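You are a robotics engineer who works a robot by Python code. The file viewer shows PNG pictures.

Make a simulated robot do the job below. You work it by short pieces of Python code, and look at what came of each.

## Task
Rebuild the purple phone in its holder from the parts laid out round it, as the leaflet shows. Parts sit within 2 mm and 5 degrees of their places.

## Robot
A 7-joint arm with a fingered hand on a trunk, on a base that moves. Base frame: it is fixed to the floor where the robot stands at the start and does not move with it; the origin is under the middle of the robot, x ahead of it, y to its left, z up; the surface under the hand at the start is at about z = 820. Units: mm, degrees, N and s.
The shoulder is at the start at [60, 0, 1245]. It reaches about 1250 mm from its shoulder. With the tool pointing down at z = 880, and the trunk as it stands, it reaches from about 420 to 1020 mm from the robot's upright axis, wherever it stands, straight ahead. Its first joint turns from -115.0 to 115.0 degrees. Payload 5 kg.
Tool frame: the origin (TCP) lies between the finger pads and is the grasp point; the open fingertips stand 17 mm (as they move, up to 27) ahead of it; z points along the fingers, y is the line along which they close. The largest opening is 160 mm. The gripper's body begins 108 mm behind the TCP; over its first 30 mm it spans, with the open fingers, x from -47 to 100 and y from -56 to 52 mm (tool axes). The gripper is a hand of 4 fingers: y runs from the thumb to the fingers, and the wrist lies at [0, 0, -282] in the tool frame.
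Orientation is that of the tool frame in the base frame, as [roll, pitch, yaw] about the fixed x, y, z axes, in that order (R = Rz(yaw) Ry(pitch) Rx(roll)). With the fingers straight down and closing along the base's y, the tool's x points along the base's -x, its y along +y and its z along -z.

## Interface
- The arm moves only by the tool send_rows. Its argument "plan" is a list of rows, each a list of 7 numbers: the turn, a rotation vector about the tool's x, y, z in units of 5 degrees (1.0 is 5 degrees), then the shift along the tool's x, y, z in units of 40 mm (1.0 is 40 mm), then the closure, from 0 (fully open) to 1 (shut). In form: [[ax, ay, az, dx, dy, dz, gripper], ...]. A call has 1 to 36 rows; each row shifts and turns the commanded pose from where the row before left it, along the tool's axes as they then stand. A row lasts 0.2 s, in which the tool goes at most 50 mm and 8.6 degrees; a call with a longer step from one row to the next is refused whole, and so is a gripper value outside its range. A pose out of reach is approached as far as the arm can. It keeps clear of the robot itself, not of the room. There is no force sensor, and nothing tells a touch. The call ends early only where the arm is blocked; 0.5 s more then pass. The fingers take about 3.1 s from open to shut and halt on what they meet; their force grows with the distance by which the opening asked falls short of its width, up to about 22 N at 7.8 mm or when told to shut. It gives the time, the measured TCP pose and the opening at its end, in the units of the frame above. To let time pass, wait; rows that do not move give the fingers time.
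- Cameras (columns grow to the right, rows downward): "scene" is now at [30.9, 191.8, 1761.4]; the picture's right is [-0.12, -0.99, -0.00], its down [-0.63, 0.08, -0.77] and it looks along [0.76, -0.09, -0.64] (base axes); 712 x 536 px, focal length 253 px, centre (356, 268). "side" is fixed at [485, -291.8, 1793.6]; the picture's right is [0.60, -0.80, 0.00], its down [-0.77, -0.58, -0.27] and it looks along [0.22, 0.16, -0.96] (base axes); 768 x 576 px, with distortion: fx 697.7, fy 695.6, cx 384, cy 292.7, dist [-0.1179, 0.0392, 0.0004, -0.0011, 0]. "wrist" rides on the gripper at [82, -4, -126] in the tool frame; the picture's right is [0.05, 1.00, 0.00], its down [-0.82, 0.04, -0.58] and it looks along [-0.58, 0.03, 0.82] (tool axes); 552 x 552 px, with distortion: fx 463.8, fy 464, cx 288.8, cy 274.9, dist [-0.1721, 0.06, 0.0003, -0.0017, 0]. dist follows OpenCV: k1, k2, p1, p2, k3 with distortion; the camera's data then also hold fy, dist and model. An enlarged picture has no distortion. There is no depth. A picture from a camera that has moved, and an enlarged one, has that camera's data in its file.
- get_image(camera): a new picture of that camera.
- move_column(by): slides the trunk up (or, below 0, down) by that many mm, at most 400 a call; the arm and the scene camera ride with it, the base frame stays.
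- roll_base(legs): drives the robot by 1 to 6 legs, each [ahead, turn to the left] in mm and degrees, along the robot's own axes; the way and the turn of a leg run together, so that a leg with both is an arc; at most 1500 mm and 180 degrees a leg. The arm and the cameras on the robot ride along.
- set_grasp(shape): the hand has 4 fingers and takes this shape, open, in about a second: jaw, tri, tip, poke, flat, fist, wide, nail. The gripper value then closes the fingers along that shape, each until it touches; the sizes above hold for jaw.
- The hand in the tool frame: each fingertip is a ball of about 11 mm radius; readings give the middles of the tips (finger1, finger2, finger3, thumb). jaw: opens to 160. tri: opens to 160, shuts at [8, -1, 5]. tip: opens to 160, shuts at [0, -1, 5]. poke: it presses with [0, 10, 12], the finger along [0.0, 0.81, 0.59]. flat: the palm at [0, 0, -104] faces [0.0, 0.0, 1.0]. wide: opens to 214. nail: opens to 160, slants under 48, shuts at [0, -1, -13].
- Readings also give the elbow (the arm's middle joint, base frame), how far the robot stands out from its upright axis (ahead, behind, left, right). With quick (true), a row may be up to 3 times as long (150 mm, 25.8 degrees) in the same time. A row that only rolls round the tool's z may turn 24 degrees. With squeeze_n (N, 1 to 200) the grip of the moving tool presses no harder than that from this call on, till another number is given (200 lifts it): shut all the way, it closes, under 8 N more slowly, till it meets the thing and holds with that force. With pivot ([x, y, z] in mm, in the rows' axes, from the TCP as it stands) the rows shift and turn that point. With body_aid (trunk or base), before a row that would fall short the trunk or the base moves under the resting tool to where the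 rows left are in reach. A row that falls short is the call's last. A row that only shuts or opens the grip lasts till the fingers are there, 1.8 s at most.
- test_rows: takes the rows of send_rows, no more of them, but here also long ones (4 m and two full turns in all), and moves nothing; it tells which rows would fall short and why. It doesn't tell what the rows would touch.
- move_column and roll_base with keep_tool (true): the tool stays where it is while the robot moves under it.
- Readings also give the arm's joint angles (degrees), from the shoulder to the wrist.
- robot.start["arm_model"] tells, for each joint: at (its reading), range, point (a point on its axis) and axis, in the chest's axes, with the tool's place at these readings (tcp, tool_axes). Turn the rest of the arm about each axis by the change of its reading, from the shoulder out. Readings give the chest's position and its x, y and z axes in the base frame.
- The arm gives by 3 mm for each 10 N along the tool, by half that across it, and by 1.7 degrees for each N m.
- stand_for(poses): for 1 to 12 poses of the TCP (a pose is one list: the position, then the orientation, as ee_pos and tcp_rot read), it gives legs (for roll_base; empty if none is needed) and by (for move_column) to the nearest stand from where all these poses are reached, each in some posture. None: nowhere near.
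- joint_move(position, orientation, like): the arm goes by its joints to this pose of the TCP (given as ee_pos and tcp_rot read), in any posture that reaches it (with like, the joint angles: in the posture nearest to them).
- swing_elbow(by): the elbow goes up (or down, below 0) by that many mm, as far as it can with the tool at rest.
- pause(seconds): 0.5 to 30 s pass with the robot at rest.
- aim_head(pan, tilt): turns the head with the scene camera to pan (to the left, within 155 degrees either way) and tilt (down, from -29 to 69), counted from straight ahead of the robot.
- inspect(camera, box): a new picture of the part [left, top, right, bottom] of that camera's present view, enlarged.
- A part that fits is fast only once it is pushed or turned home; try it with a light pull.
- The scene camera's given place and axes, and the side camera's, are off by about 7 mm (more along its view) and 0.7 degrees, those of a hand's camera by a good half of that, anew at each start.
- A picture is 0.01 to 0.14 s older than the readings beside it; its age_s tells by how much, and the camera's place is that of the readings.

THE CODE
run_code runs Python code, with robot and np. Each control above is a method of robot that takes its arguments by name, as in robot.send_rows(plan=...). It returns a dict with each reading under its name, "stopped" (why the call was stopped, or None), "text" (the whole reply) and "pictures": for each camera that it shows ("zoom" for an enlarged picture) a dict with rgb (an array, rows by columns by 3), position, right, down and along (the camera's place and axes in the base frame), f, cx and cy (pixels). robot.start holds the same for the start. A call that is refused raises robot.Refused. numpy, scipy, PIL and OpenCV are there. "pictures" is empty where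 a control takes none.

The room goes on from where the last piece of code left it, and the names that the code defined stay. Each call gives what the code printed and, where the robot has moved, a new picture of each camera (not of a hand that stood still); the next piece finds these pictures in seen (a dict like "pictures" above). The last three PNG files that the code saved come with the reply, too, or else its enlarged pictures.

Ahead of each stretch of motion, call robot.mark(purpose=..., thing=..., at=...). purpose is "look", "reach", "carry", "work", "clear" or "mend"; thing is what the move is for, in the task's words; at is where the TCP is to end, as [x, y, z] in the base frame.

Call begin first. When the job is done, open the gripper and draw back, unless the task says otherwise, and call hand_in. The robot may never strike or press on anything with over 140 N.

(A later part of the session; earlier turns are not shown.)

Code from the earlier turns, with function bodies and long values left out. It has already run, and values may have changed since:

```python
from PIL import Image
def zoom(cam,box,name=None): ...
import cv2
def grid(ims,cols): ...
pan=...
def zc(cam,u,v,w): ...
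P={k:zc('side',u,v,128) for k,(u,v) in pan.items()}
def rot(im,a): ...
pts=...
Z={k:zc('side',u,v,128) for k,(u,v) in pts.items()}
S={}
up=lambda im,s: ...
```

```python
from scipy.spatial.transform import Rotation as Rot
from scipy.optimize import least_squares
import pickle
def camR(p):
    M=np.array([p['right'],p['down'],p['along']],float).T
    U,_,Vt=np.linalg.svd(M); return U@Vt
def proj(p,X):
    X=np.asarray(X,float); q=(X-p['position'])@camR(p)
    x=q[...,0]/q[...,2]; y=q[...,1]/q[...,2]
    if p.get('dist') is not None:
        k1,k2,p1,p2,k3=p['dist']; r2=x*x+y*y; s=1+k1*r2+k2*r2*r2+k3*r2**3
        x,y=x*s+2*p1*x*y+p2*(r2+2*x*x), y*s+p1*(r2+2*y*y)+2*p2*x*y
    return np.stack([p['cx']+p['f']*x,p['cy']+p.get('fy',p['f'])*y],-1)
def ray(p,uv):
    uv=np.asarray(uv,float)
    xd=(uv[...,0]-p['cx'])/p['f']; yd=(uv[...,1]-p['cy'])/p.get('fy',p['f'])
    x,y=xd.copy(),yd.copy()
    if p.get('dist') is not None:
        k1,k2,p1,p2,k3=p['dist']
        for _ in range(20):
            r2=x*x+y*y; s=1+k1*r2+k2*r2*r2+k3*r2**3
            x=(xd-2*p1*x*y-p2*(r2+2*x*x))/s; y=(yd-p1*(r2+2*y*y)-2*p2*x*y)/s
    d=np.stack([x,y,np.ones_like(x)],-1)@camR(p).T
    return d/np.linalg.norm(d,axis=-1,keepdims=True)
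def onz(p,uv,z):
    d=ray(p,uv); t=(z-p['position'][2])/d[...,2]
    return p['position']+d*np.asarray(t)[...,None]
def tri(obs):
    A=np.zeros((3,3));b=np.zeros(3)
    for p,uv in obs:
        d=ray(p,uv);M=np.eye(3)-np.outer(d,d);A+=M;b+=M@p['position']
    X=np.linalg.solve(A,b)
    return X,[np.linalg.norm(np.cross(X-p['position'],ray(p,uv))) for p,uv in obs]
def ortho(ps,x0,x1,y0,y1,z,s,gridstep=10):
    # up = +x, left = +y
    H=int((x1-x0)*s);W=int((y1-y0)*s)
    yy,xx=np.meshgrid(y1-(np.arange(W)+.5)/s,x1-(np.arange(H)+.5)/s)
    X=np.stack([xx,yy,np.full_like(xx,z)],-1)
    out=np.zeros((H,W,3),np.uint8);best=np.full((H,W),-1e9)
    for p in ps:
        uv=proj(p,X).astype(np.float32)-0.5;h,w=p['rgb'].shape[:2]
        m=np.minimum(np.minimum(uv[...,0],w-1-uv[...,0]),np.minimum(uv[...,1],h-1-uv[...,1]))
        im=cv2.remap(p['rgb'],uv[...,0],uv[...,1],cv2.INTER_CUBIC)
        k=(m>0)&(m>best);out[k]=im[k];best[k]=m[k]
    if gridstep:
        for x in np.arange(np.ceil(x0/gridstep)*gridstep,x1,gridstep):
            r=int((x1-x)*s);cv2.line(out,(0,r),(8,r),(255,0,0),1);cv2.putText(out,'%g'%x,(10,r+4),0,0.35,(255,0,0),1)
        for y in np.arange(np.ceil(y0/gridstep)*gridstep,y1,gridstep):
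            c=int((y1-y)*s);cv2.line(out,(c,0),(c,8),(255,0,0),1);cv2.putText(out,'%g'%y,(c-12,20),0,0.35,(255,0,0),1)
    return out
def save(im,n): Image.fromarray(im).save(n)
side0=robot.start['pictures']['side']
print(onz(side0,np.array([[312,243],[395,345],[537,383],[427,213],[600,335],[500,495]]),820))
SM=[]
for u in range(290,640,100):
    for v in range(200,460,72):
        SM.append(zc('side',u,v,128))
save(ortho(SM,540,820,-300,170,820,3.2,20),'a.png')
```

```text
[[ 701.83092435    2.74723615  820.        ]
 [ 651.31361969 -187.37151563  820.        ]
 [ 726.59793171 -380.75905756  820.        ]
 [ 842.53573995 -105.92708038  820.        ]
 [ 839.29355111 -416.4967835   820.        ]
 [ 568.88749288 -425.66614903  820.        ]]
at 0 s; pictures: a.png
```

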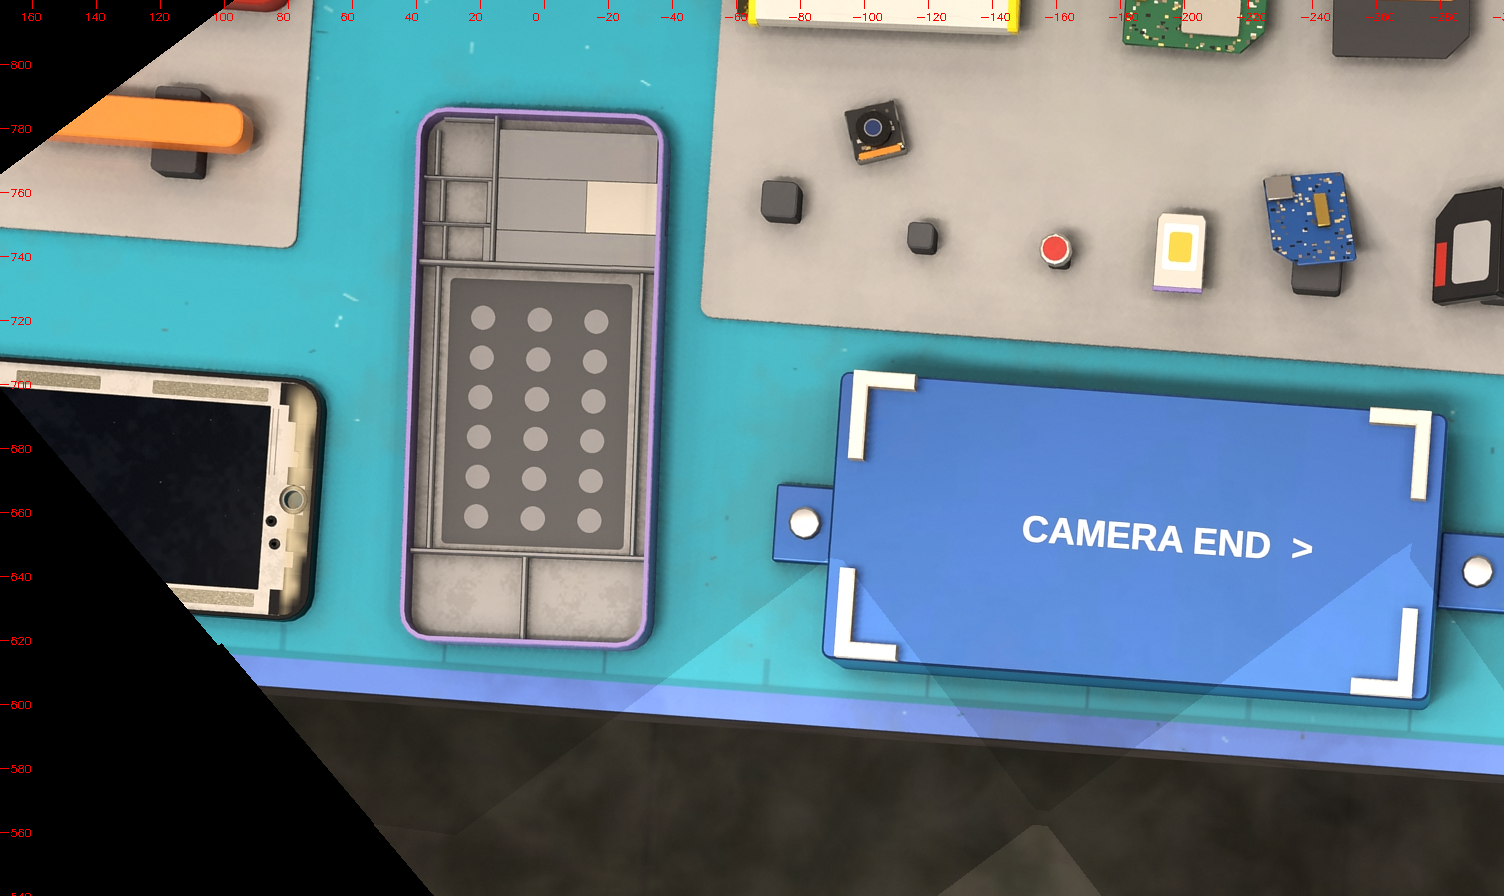

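```python
save(ortho(SM,580,900,-450,60,820,3,20),'a.png')
h1=zc('scene',570,295,120)
save(up(h1['rgb'],1.5),'b.png')
print(robot.start['text'])
```

```text
t: 0.0
ee_pos: [460.5, -556.7, 1108.2]
tcp_rot: [-179.9, 0.0, 180.0]
opening: 160.1
shape: jaw
fingertips: [[30.4, 90.8, 7.5], [0.6, 89.6, 7.1], [-31.2, 90.4, 7.3], [-0.3, -91.7, 4.1]]
joint angles: [71.9, 33.9, 24.1, 97.1, -16.6, 52.5, -131.2]
elbow: [173.2, -288.5, 1638.7]
trunk travel left (down, up): [-600.0, 390.0]
robot x, y, heading: [-0.7, -1.0, 0.2]
stands out: [527.0, 310.0, 350.0, 665.0]
chest position: [0.5, -0.5, 1244.4]
chest axes: [[1.0, 0.0, 0.0], [0.0, 1.0, 0.0002], [0.0, -0.0002, 1.0]]
head pan, tilt: [-6.9, 39.7]
at 0 s; pictures: a.png, b.png
```

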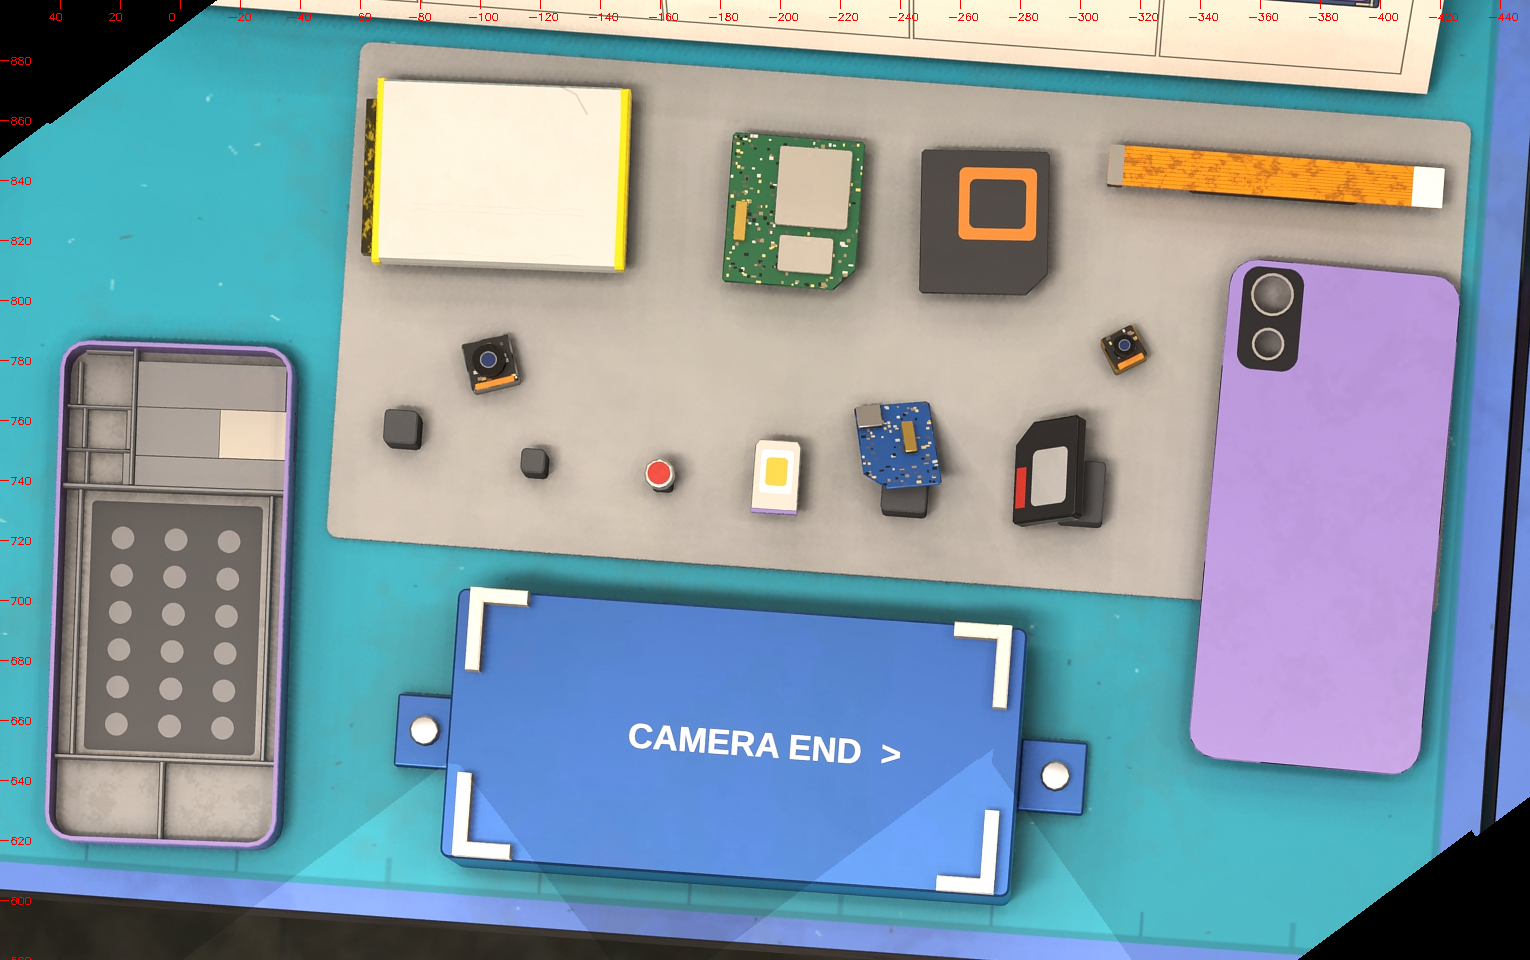

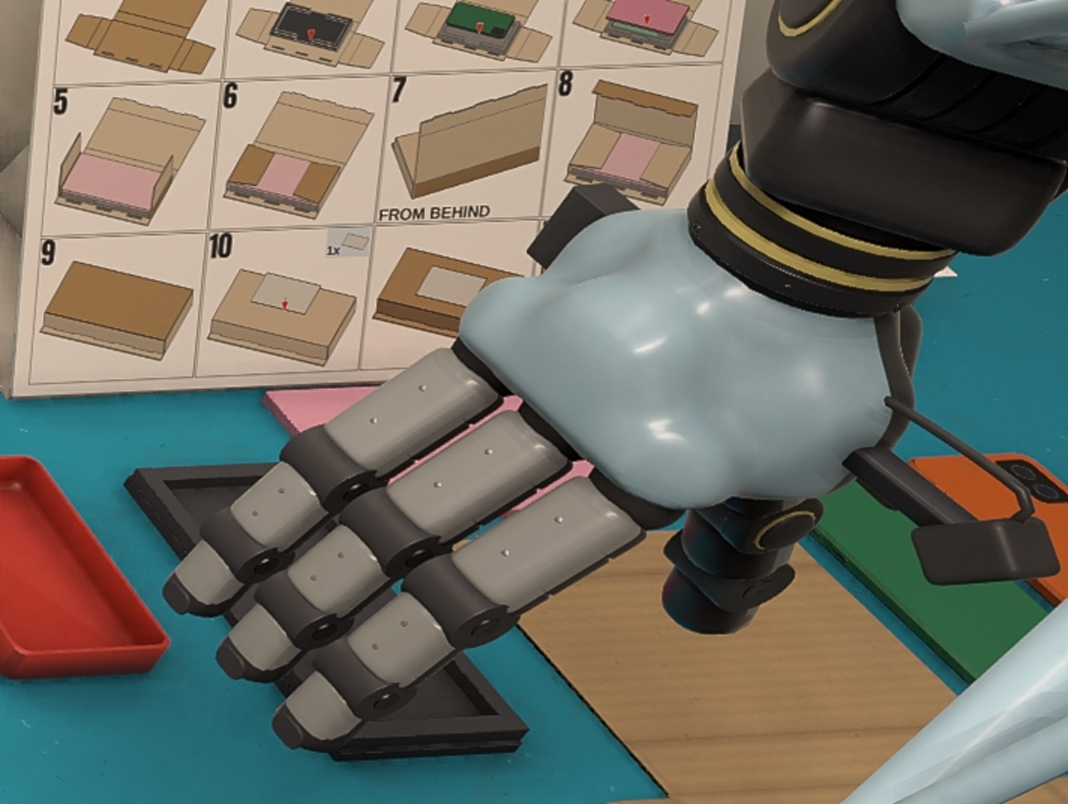

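```python
import time,os
print(os.cpu_count())
h1=zc('scene',543,315,40)
h2=zc('wrist',40,290,200)
h3=zc('wrist',500,290,200)
save(grid([h1['rgb'],h2['rgb'],h3['rgb']],3),'a.png')
F=[zc('side',335,215,64),zc('side',290,272,64),zc('side',312,243,64),zc('side',340,230,64)]
save(ortho(F,700,800,-45,50,823,12,5),'b.png')
```

```text
2
at 0 s; pictures: b.png
```

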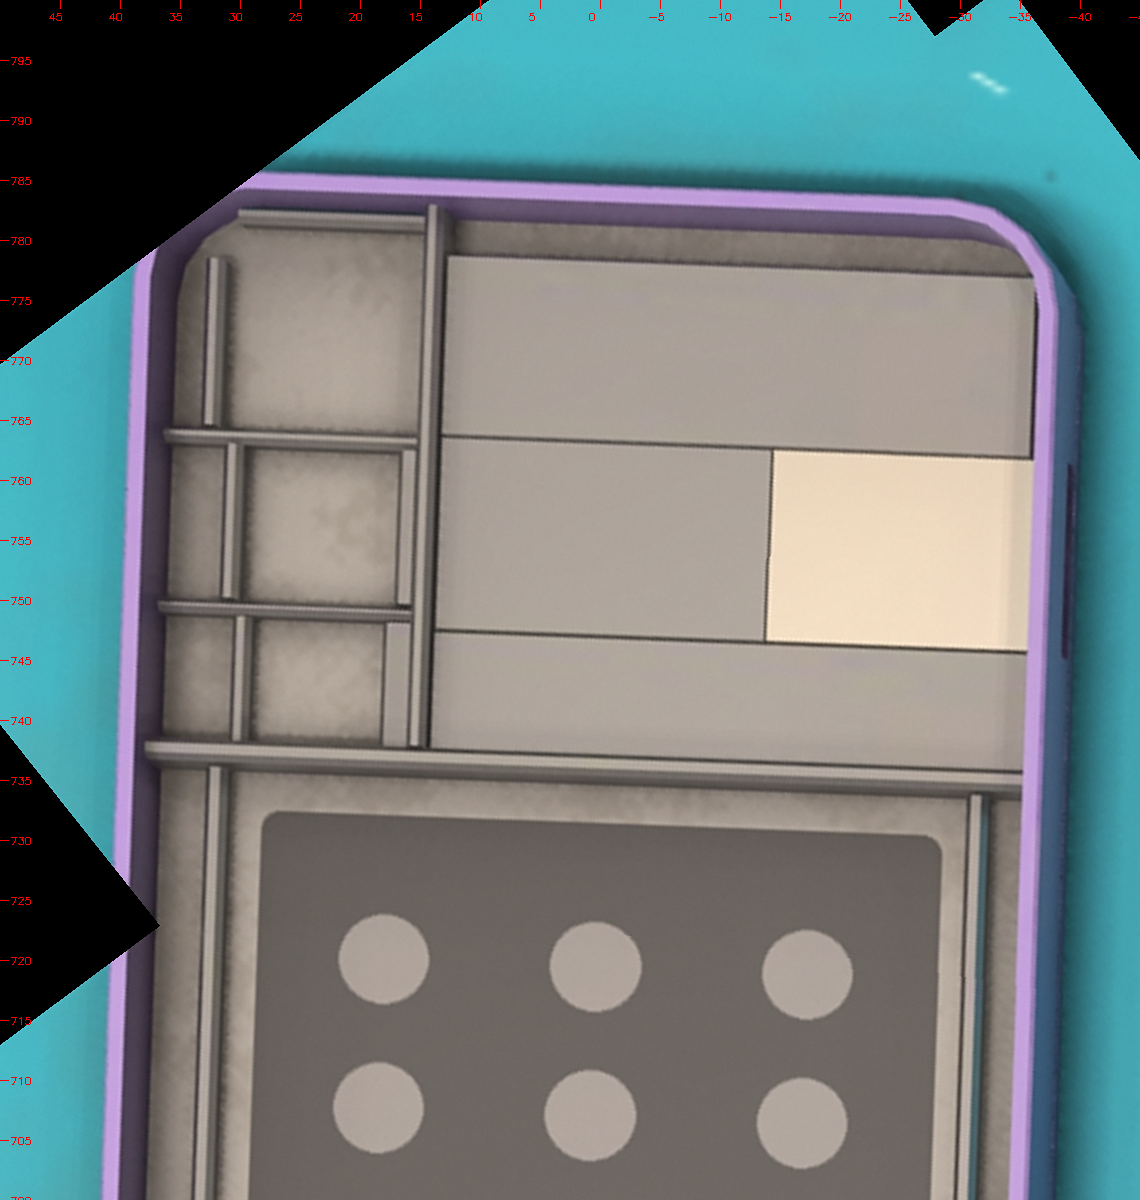

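View /workdir/runs/start0/a.png

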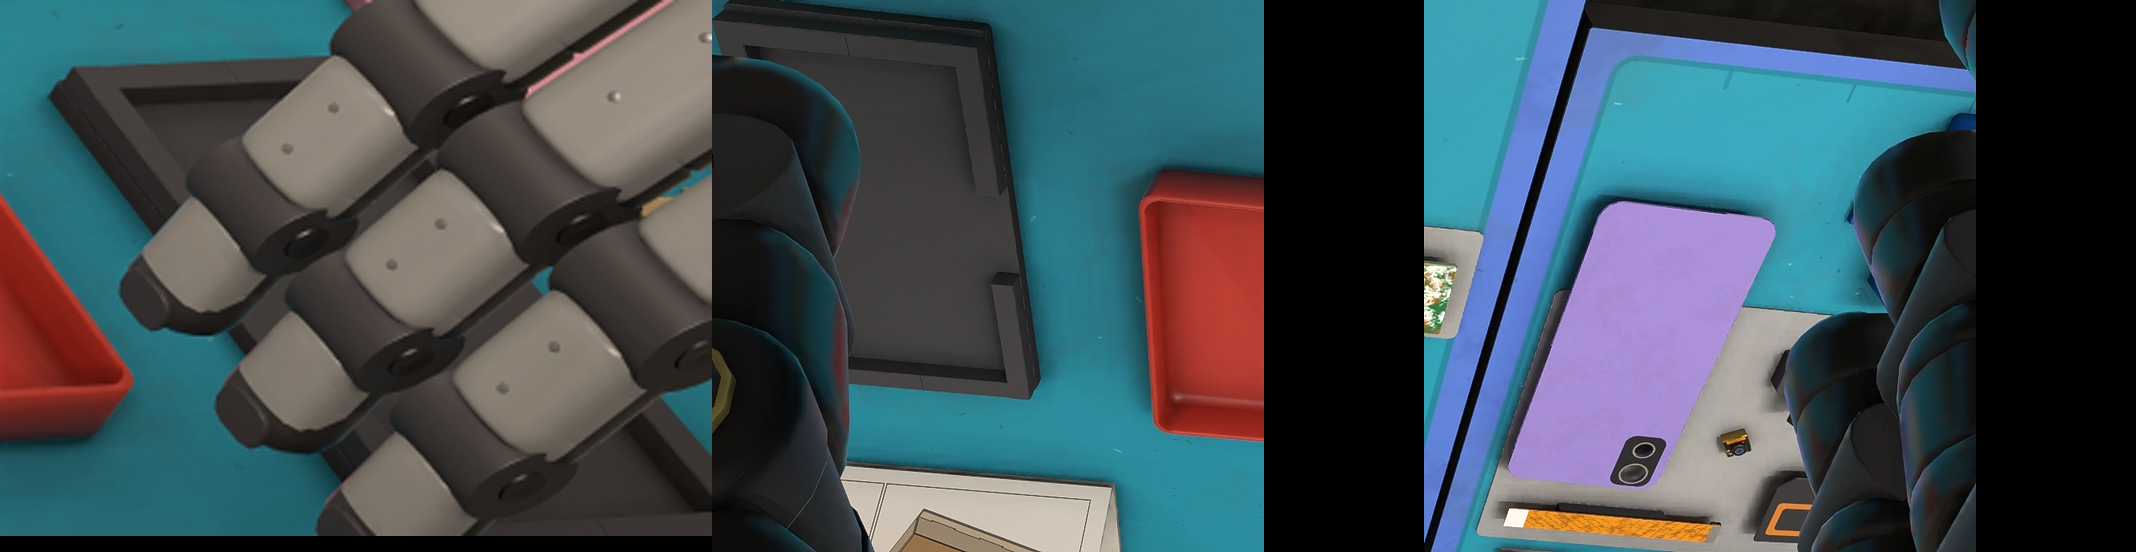

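```python
SC0=[zc('scene',u,v,712/6) for (u,v) in [(425,322)]]
SC0b=[zc('scene',u,v,712/10) for (u,v) in [(395,325),(445,322),(420,335),(420,310)]]
SM+= [zc('side',u,v,128) for (u,v) in [(395,345),(360,310),(430,375),(312,243),(290,265),(335,215),(537,383),(470,300)]]
W0=[zc('wrist',u,v,184) for (u,v) in [(440,310),(440,400)]]
LOG=[]
def RPY(a): return Rot.from_euler('xyz',a,degrees=True).as_matrix()
def Rz(a): return Rot.from_euler('z',a,degrees=True).as_matrix()
def Rx(a): return Rot.from_euler('x',a,degrees=True).as_matrix()
def Ry(a): return Rot.from_euler('y',a,degrees=True).as_matrix()
RD=np.diag([-1.,1,-1])
def down(yaw): return Rz(yaw)@RD
class St: pass
st=St(); st.p=np.array(robot.start['ee_pos'],float); st.R=RPY(robot.start['tcp_rot']); st.g=0.0; st.last=robot.start
def rows_from(poses,p,R):
    rows=[]
    for (q,Q,g) in poses:
        d=R.T@(q-p)/40; a=Rot.from_matrix(R.T@Q).as_rotvec(degrees=True)/5
        rows.append([float(v) for v in (*a,*d,min(max(g,0),1))]); p,R=q,Q
    return rows
def path(way,R1=None,g1=None,vmax=42,wmax=7.5,nmin=2,rot_span=(0,1),g_span=(0,1),rnd=25,n=None):
    # smooth path through corner-rounded waypoints, eased in and out
    pts=[st.p.copy()]+[np.array(w,float) for w in way]
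    dense=[pts[0]]
    for i in range(1,len(pts)-1):
        a,b,c=pts[i-1],pts[i],pts[i+1]
        la=np.linalg.norm(b-a);lc=np.linalg.norm(c-b)
        ra=min(rnd,la*0.45);rc=min(rnd,lc*0.45)
        A=b+(a-b)/max(la,1e-9)*ra;C=b+(c-b)/max(lc,1e-9)*rc
        for t in np.linspace(0,1,12): dense.append((1-t)**2*A+2*t*(1-t)*b+t*t*C)
    dense.append(pts[-1]);dense=np.array(dense)
    s=np.r_[0,np.cumsum(np.linalg.norm(np.diff(dense,axis=0),axis=1)+1e-9)];L=s[-1]
    R1=st.R if R1 is None else R1; g1=st.g if g1 is None else g1
    rv=Rot.from_matrix(st.R.T@R1).as_rotvec(degrees=True);ang=np.linalg.norm(rv)
    if n is None:
        n=int(max(nmin,np.ceil(1.5*L/vmax),np.ceil(1.5*ang/wmax/(rot_span[1]-rot_span[0]))))
    out=[]
    for k in range(1,n+1):
        t=k/n;e=t*t*(3-2*t)
        q=np.array([np.interp(e*L,s,dense[:,j]) for j in range(3)])
        u=np.clip((t-rot_span[0])/(rot_span[1]-rot_span[0]),0,1);u=u*u*(3-2*u)
        w=np.clip((t-g_span[0])/(g_span[1]-g_span[0]),0,1)
        out.append((q,st.R@Rot.from_rotvec(rv*u,degrees=True).as_matrix(),st.g+(g1-st.g)*w))
    return out
def report(r):
    p=np.array(r['ee_pos']);R=RPY(r['tcp_rot'])
    print('t',r['t'],'stop',r['stopped'],'pos',p,'d',np.round(p-st.p,2),'drot',np.round(Rot.from_matrix(R@st.R.T).as_rotvec(degrees=True),2),'open',r['opening'],'\n tips',r['fingertips'],'J',r['joint angles'])
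def run(poses,quiet=False,**kw):
    r=None
    for i in range(0,len(poses),36):
        ch=poses[i:i+36]
        r=robot.send_rows(plan=rows_from(ch,st.p,st.R),**kw)
        st.p,st.R,st.g=ch[-1][0].copy(),ch[-1][1].copy(),ch[-1][2]; st.last=r
        LOG.append((st.p.copy(),st.R.copy(),st.g,{k:v for k,v in r.items() if k!='pictures'}))
        if r['stopped']: print('STOPPED',r['text']);break
    if not quiet: report(r)
    return r
def test(poses):
    r=robot.test_rows(plan=rows_from(poses[:36],st.p,st.R));print(r['text']);return r
def G(op): return 1-op/160
pp=path([[600,-235,1000]],down(0))
print(len(pp));test(pp)
r=robot.test_rows(plan=rows_from([(np.array([702,3,900.]),down(-1.5),0),(np.array([702,3,845.]),down(-1.5),0),(np.array([650,-187,880.]),down(-94),0)],st.p,st.R));print(r)
print(robot.stand_for(poses=[[702,3,845,180,0,180],[650,-187,870,180,0,86],[840,-370,840,180,0,86],[840,-106,840,180,0,180]])['text'])
```

```text
14
every row is in reach
fingertips at the last pose, as now bent (base frame): [[569.0, -145.0, 994.0], [599.0, -145.0, 994.0], [629.0, -145.0, 994.0], [599.0, -327.0, 997.0]]
{'stopped': None, 'text': 'every row is in reach\nfingertips at the last pose, as now bent (base frame): [[741.0, -163.0, 874.0], [739.0, -193.0, 874.0], [737.0, -223.0, 874.0], [558.0, -180.0, 877.0]]', 'every row is in reach': '', 'fingertips at the last pose, as now bent (base frame)': [[741.0, -163.0, 874.0], [739.0, -193.0, 874.0], [737.0, -223.0, 874.0], [558.0, -180.0, 877.0]], 'pictures': {}}
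legs: [[0.0, -45.0], [106.1, 0.0], [0.0, 45.0]]
by: 0.0
at 0 s; pictures: scene, wrist, side, 069_zoom.png, 070_zoom.png, 071_zoom.png
```

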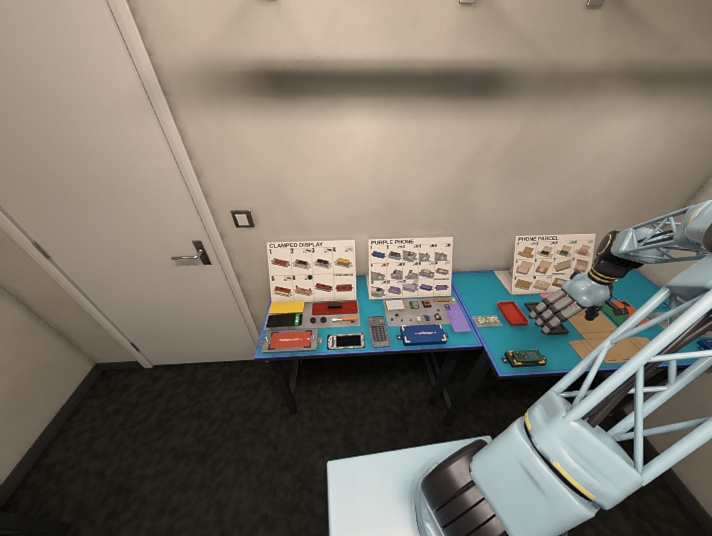

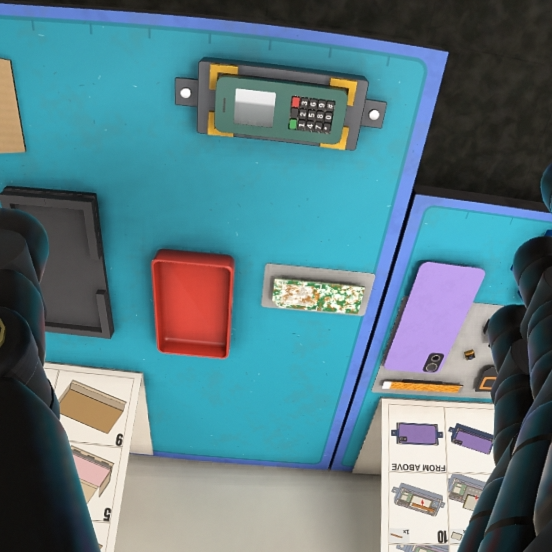

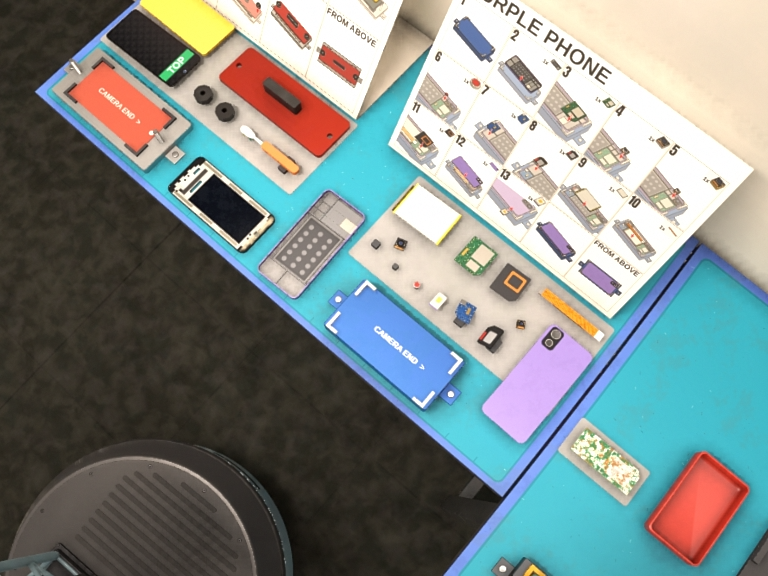

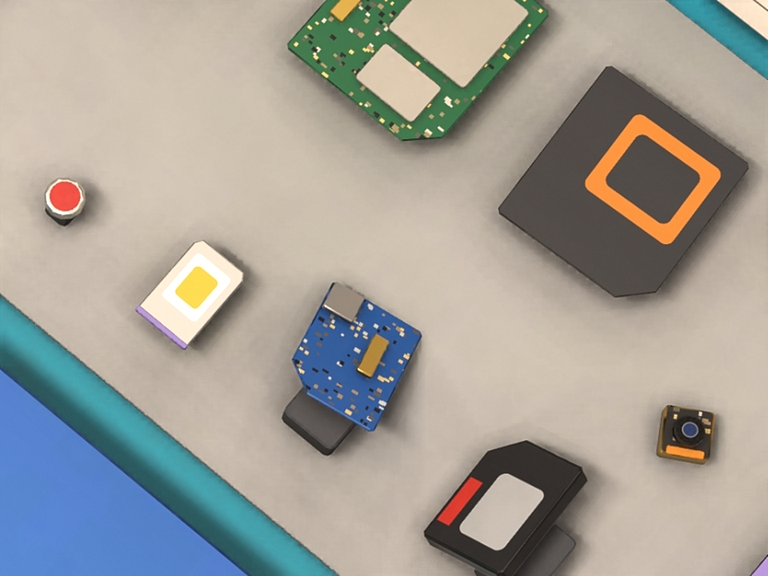

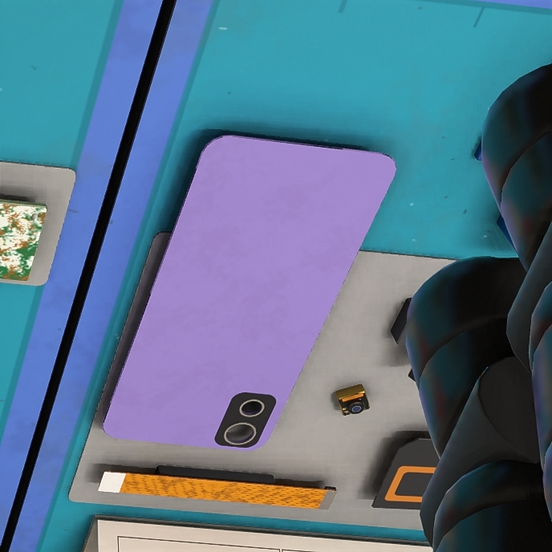

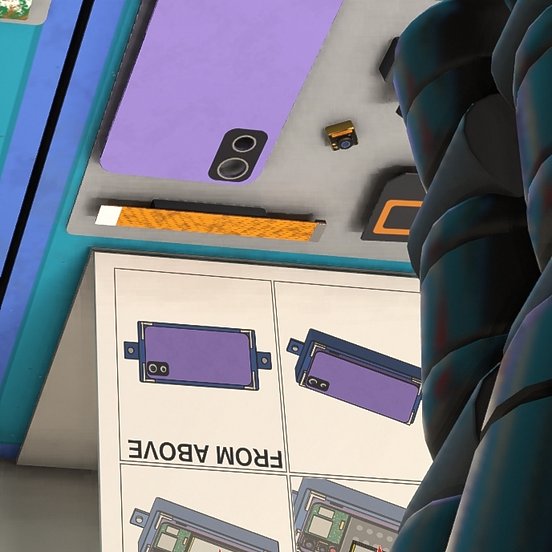

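```python
for name,p,yaws in [('flex',[840,-365,825],[86,-94]),('back',[727,-381,840],[-4]),('batt',[842,-106,840],[88,-92]),('board',[830,-205,825],[-3,87,-93]),('shield',[826,-268,825],[0,90,-90]),('cam2',[783,-314,815],[25,-65,115]),('hold',[650,-187,860],[-4,86,-94,176])]:
    for y in yaws:
        ps=[(np.array([600,-235,1000.]),down(0),0),(np.array([650,-187,950.]),down(y/2),0),(np.array(p,float)+[0,0,80],down(y),0),(np.array(p,float),down(y),0)]
        r=robot.test_rows(plan=rows_from(ps,st.p,st.R));print(name,y,r['text'].split('\nfingertips')[0])
```

```text
flex 86 every row is in reach
flex -94 every row is in reach
back -4 every row is in reach
batt 88 every row is in reach
batt -92 every row is in reach
board -3 every row is in reach
board 87 every row is in reach
board -93 every row is in reach
shield 0 every row is in reach
shield 90 every row is in reach
shield -90 every row is in reach
cam2 25 every row is in reach
cam2 -65 every row is in reach
cam2 115 would fall short: row 3, 4 (row 3: joint 7 at its end (1 is at the shoulder); short by 33.0 mm and 10.0 degrees; another posture of the arm reaches the last pose; with body_aid the robot looks for a place from which the rows are in reach)
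hold -4 every row is in reach
hold 86 every row is in reach
hold -94 every row is in reach
hold 176 would fall short: row 3, 4 (row 3: joint 7 at its end (1 is at the shoulder); short by 6.0 mm and 54.0 degrees; another posture of the arm reaches the last pose; with body_aid the robot looks for a place from which the rows are in reach)
at 0 s; pictures: scene, wrist, side
```

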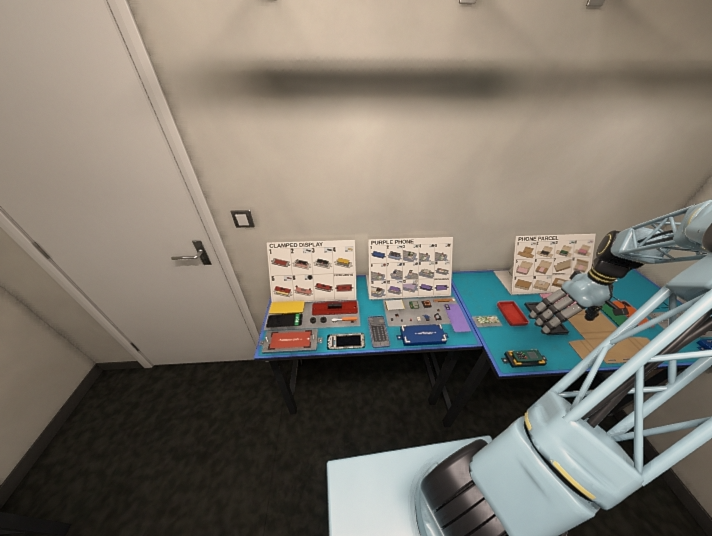

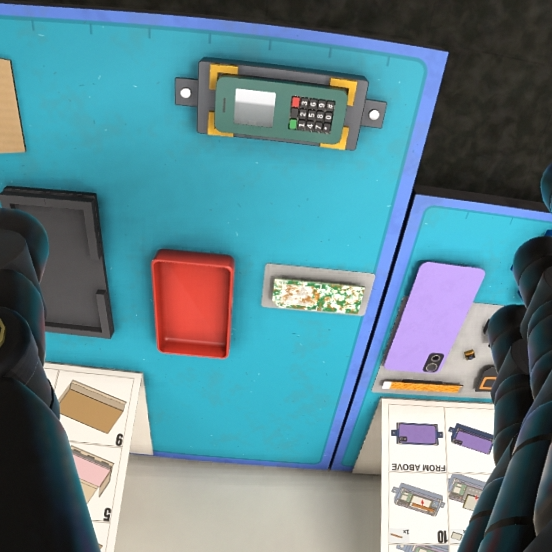

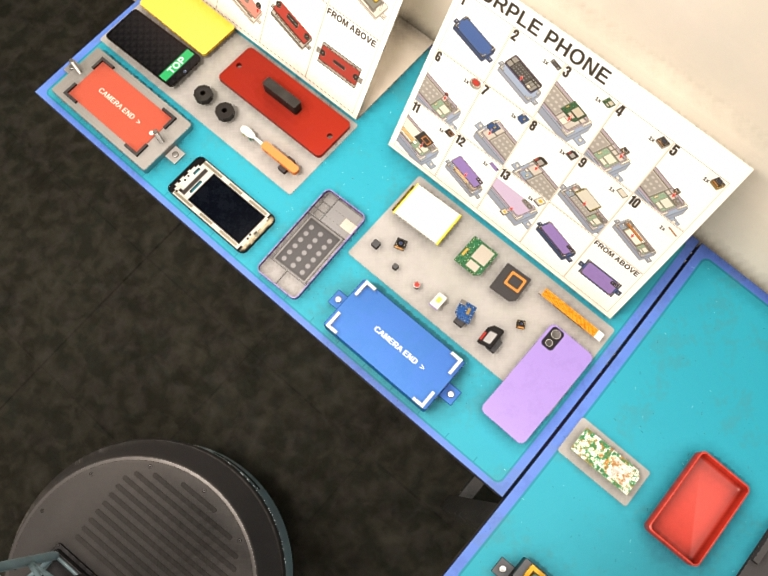

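```python
st.p=np.array([459.7,-556.7,1108.1])
robot.mark(purpose='reach',thing='phone frame',at=[702,3,845])
r=run(path([[610,-220,985]],down(0)))
VIEWS={}
def snap(name,n=3,extra=[]):
    # full wrist picture plus an n x n mosaic of enlargements
    r=robot.get_image(camera='wrist');full=r['pictures']['wrist']
    w=552/n*1.12;zs=[]
    for i in range(n):
        for j in range(n):
            zs.append(zc('wrist',552*(j+.5)/n,552*(i+.5)/n,w))
    VIEWS[name]=dict(full=full,zs=zs,cmd=(st.p.copy(),st.R.copy()),meas=(np.array(st.last['ee_pos']),RPY(st.last['tcp_rot'])),tips=np.array(st.last['fingertips']),opening=st.last['opening'])
    return VIEWS[name]
v=snap('w1',4)
print({a:b for a,b in v['full'].items() if a!='rgb'})
save(ortho(v['zs'],580,900,-450,60,820,3,20),'a.png')
```

```text
t 3.3 stop None pos [ 610.  -220.8  985.3] d [ 0.  -0.8  0.3] drot [-0.1  0.1  0. ] open 160.1 
 tips [[30.1, 89.4, 6.3], [-0.2, 90.3, 5.5], [-29.9, 90.3, 5.6], [-0.3, -91.7, 4.1]] J [38.5, 35.4, 20.7, 114.5, -21.6, 33.8, -93.1]
{'position': array([ 527.5, -226.1, 1111.5]), 'right': array([-0.0501,  0.9987, -0.    ]), 'down': array([0.8144, 0.041 , 0.5788]), 'along': array([ 0.578 ,  0.029 , -0.8155]), 'f': 463.8, 'cx': 288.8, 'cy': 274.9, 'fy': 464.0, 'dist': array([-0.1721,  0.06  ,  0.0003, -0.0017,  0.    ]), 'model': 'radial', 'age_s': 0.031}
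at 3 s; pictures: scene, wrist, side, a.png
```

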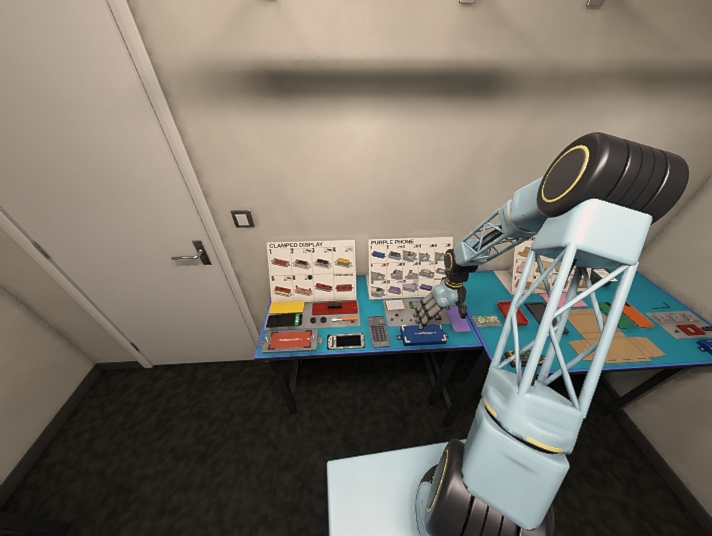

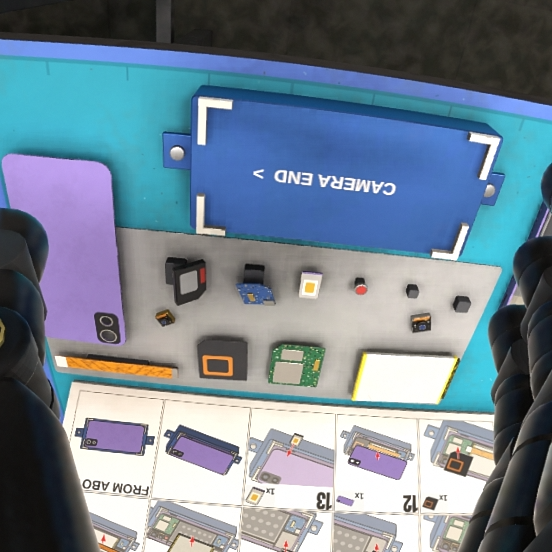

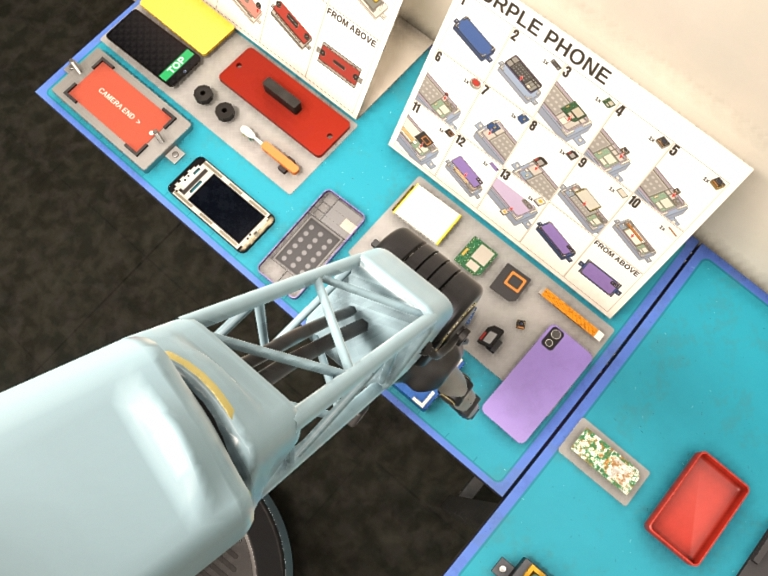

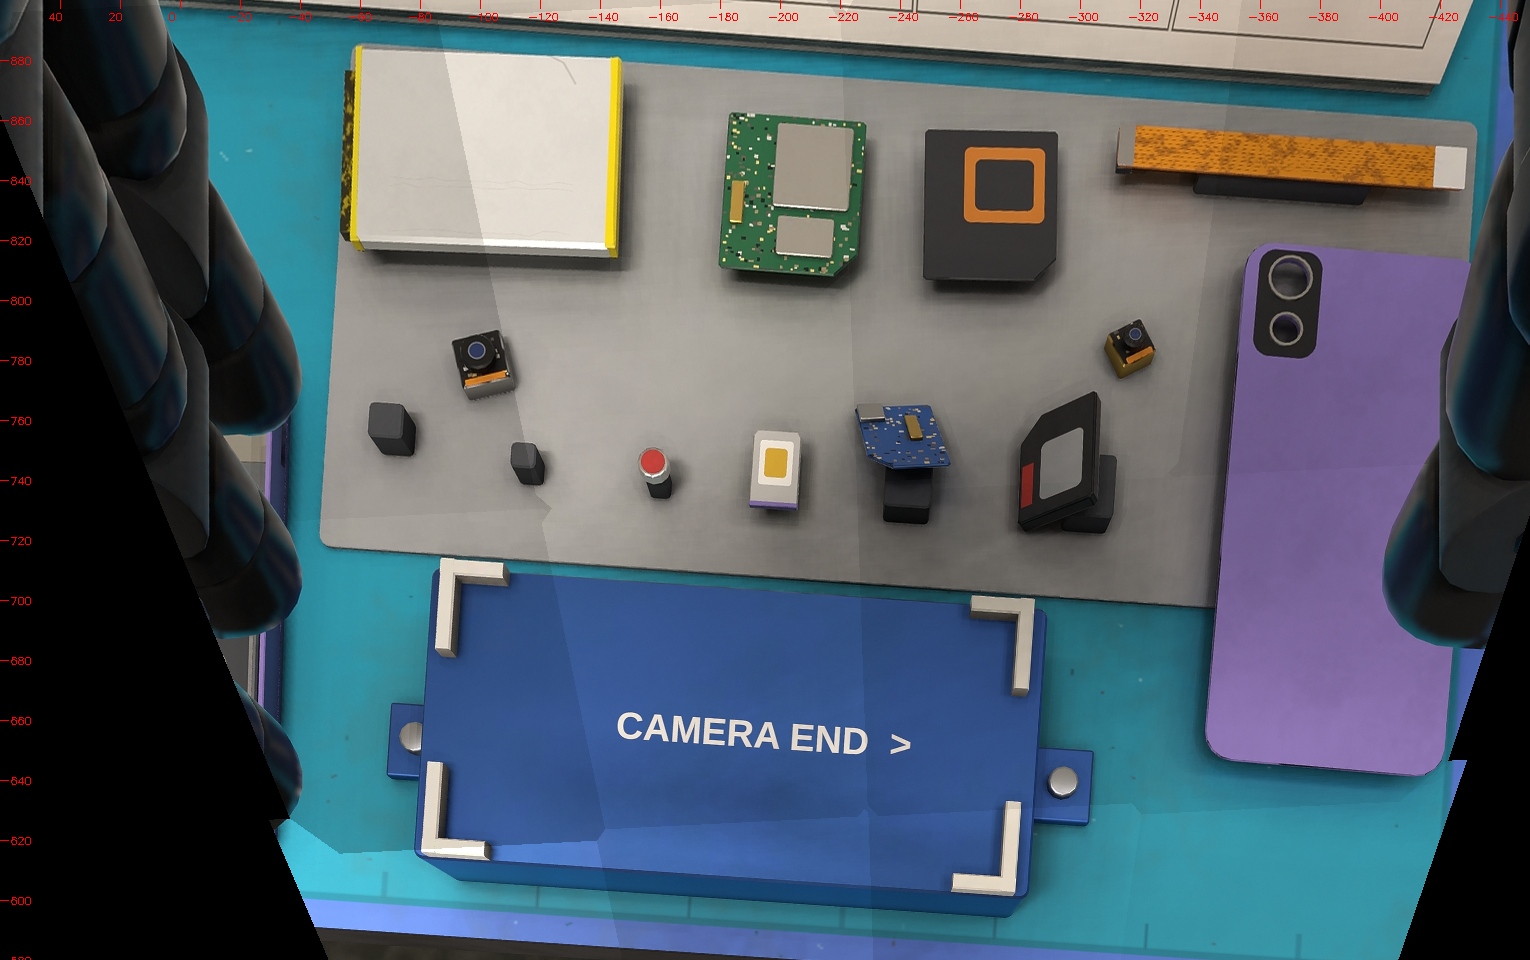

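```python
r=run(path([[660,-30,930],[680,2,890]],down(-1.5),G(110),rnd=40))
v=snap('w2',4)
save(ortho(v['zs'],590,830,-110,110,820,4,20),'a.png')
```

```text
t 5.8 stop None pos [680.6   2.8 891.6] d [0.6 0.8 1.6] drot [-0.19  0.3   0.3 ] open 112.3 
 tips [[30.1, 65.4, 6.2], [0.7, 65.8, 6.4], [-30.1, 66.4, 5.5], [0.0, -68.3, 4.2]] J [11.7, 45.8, 15.1, 109.5, -23.8, 27.9, -68.5]
at 6 s; pictures: scene, wrist, side, a.png
```

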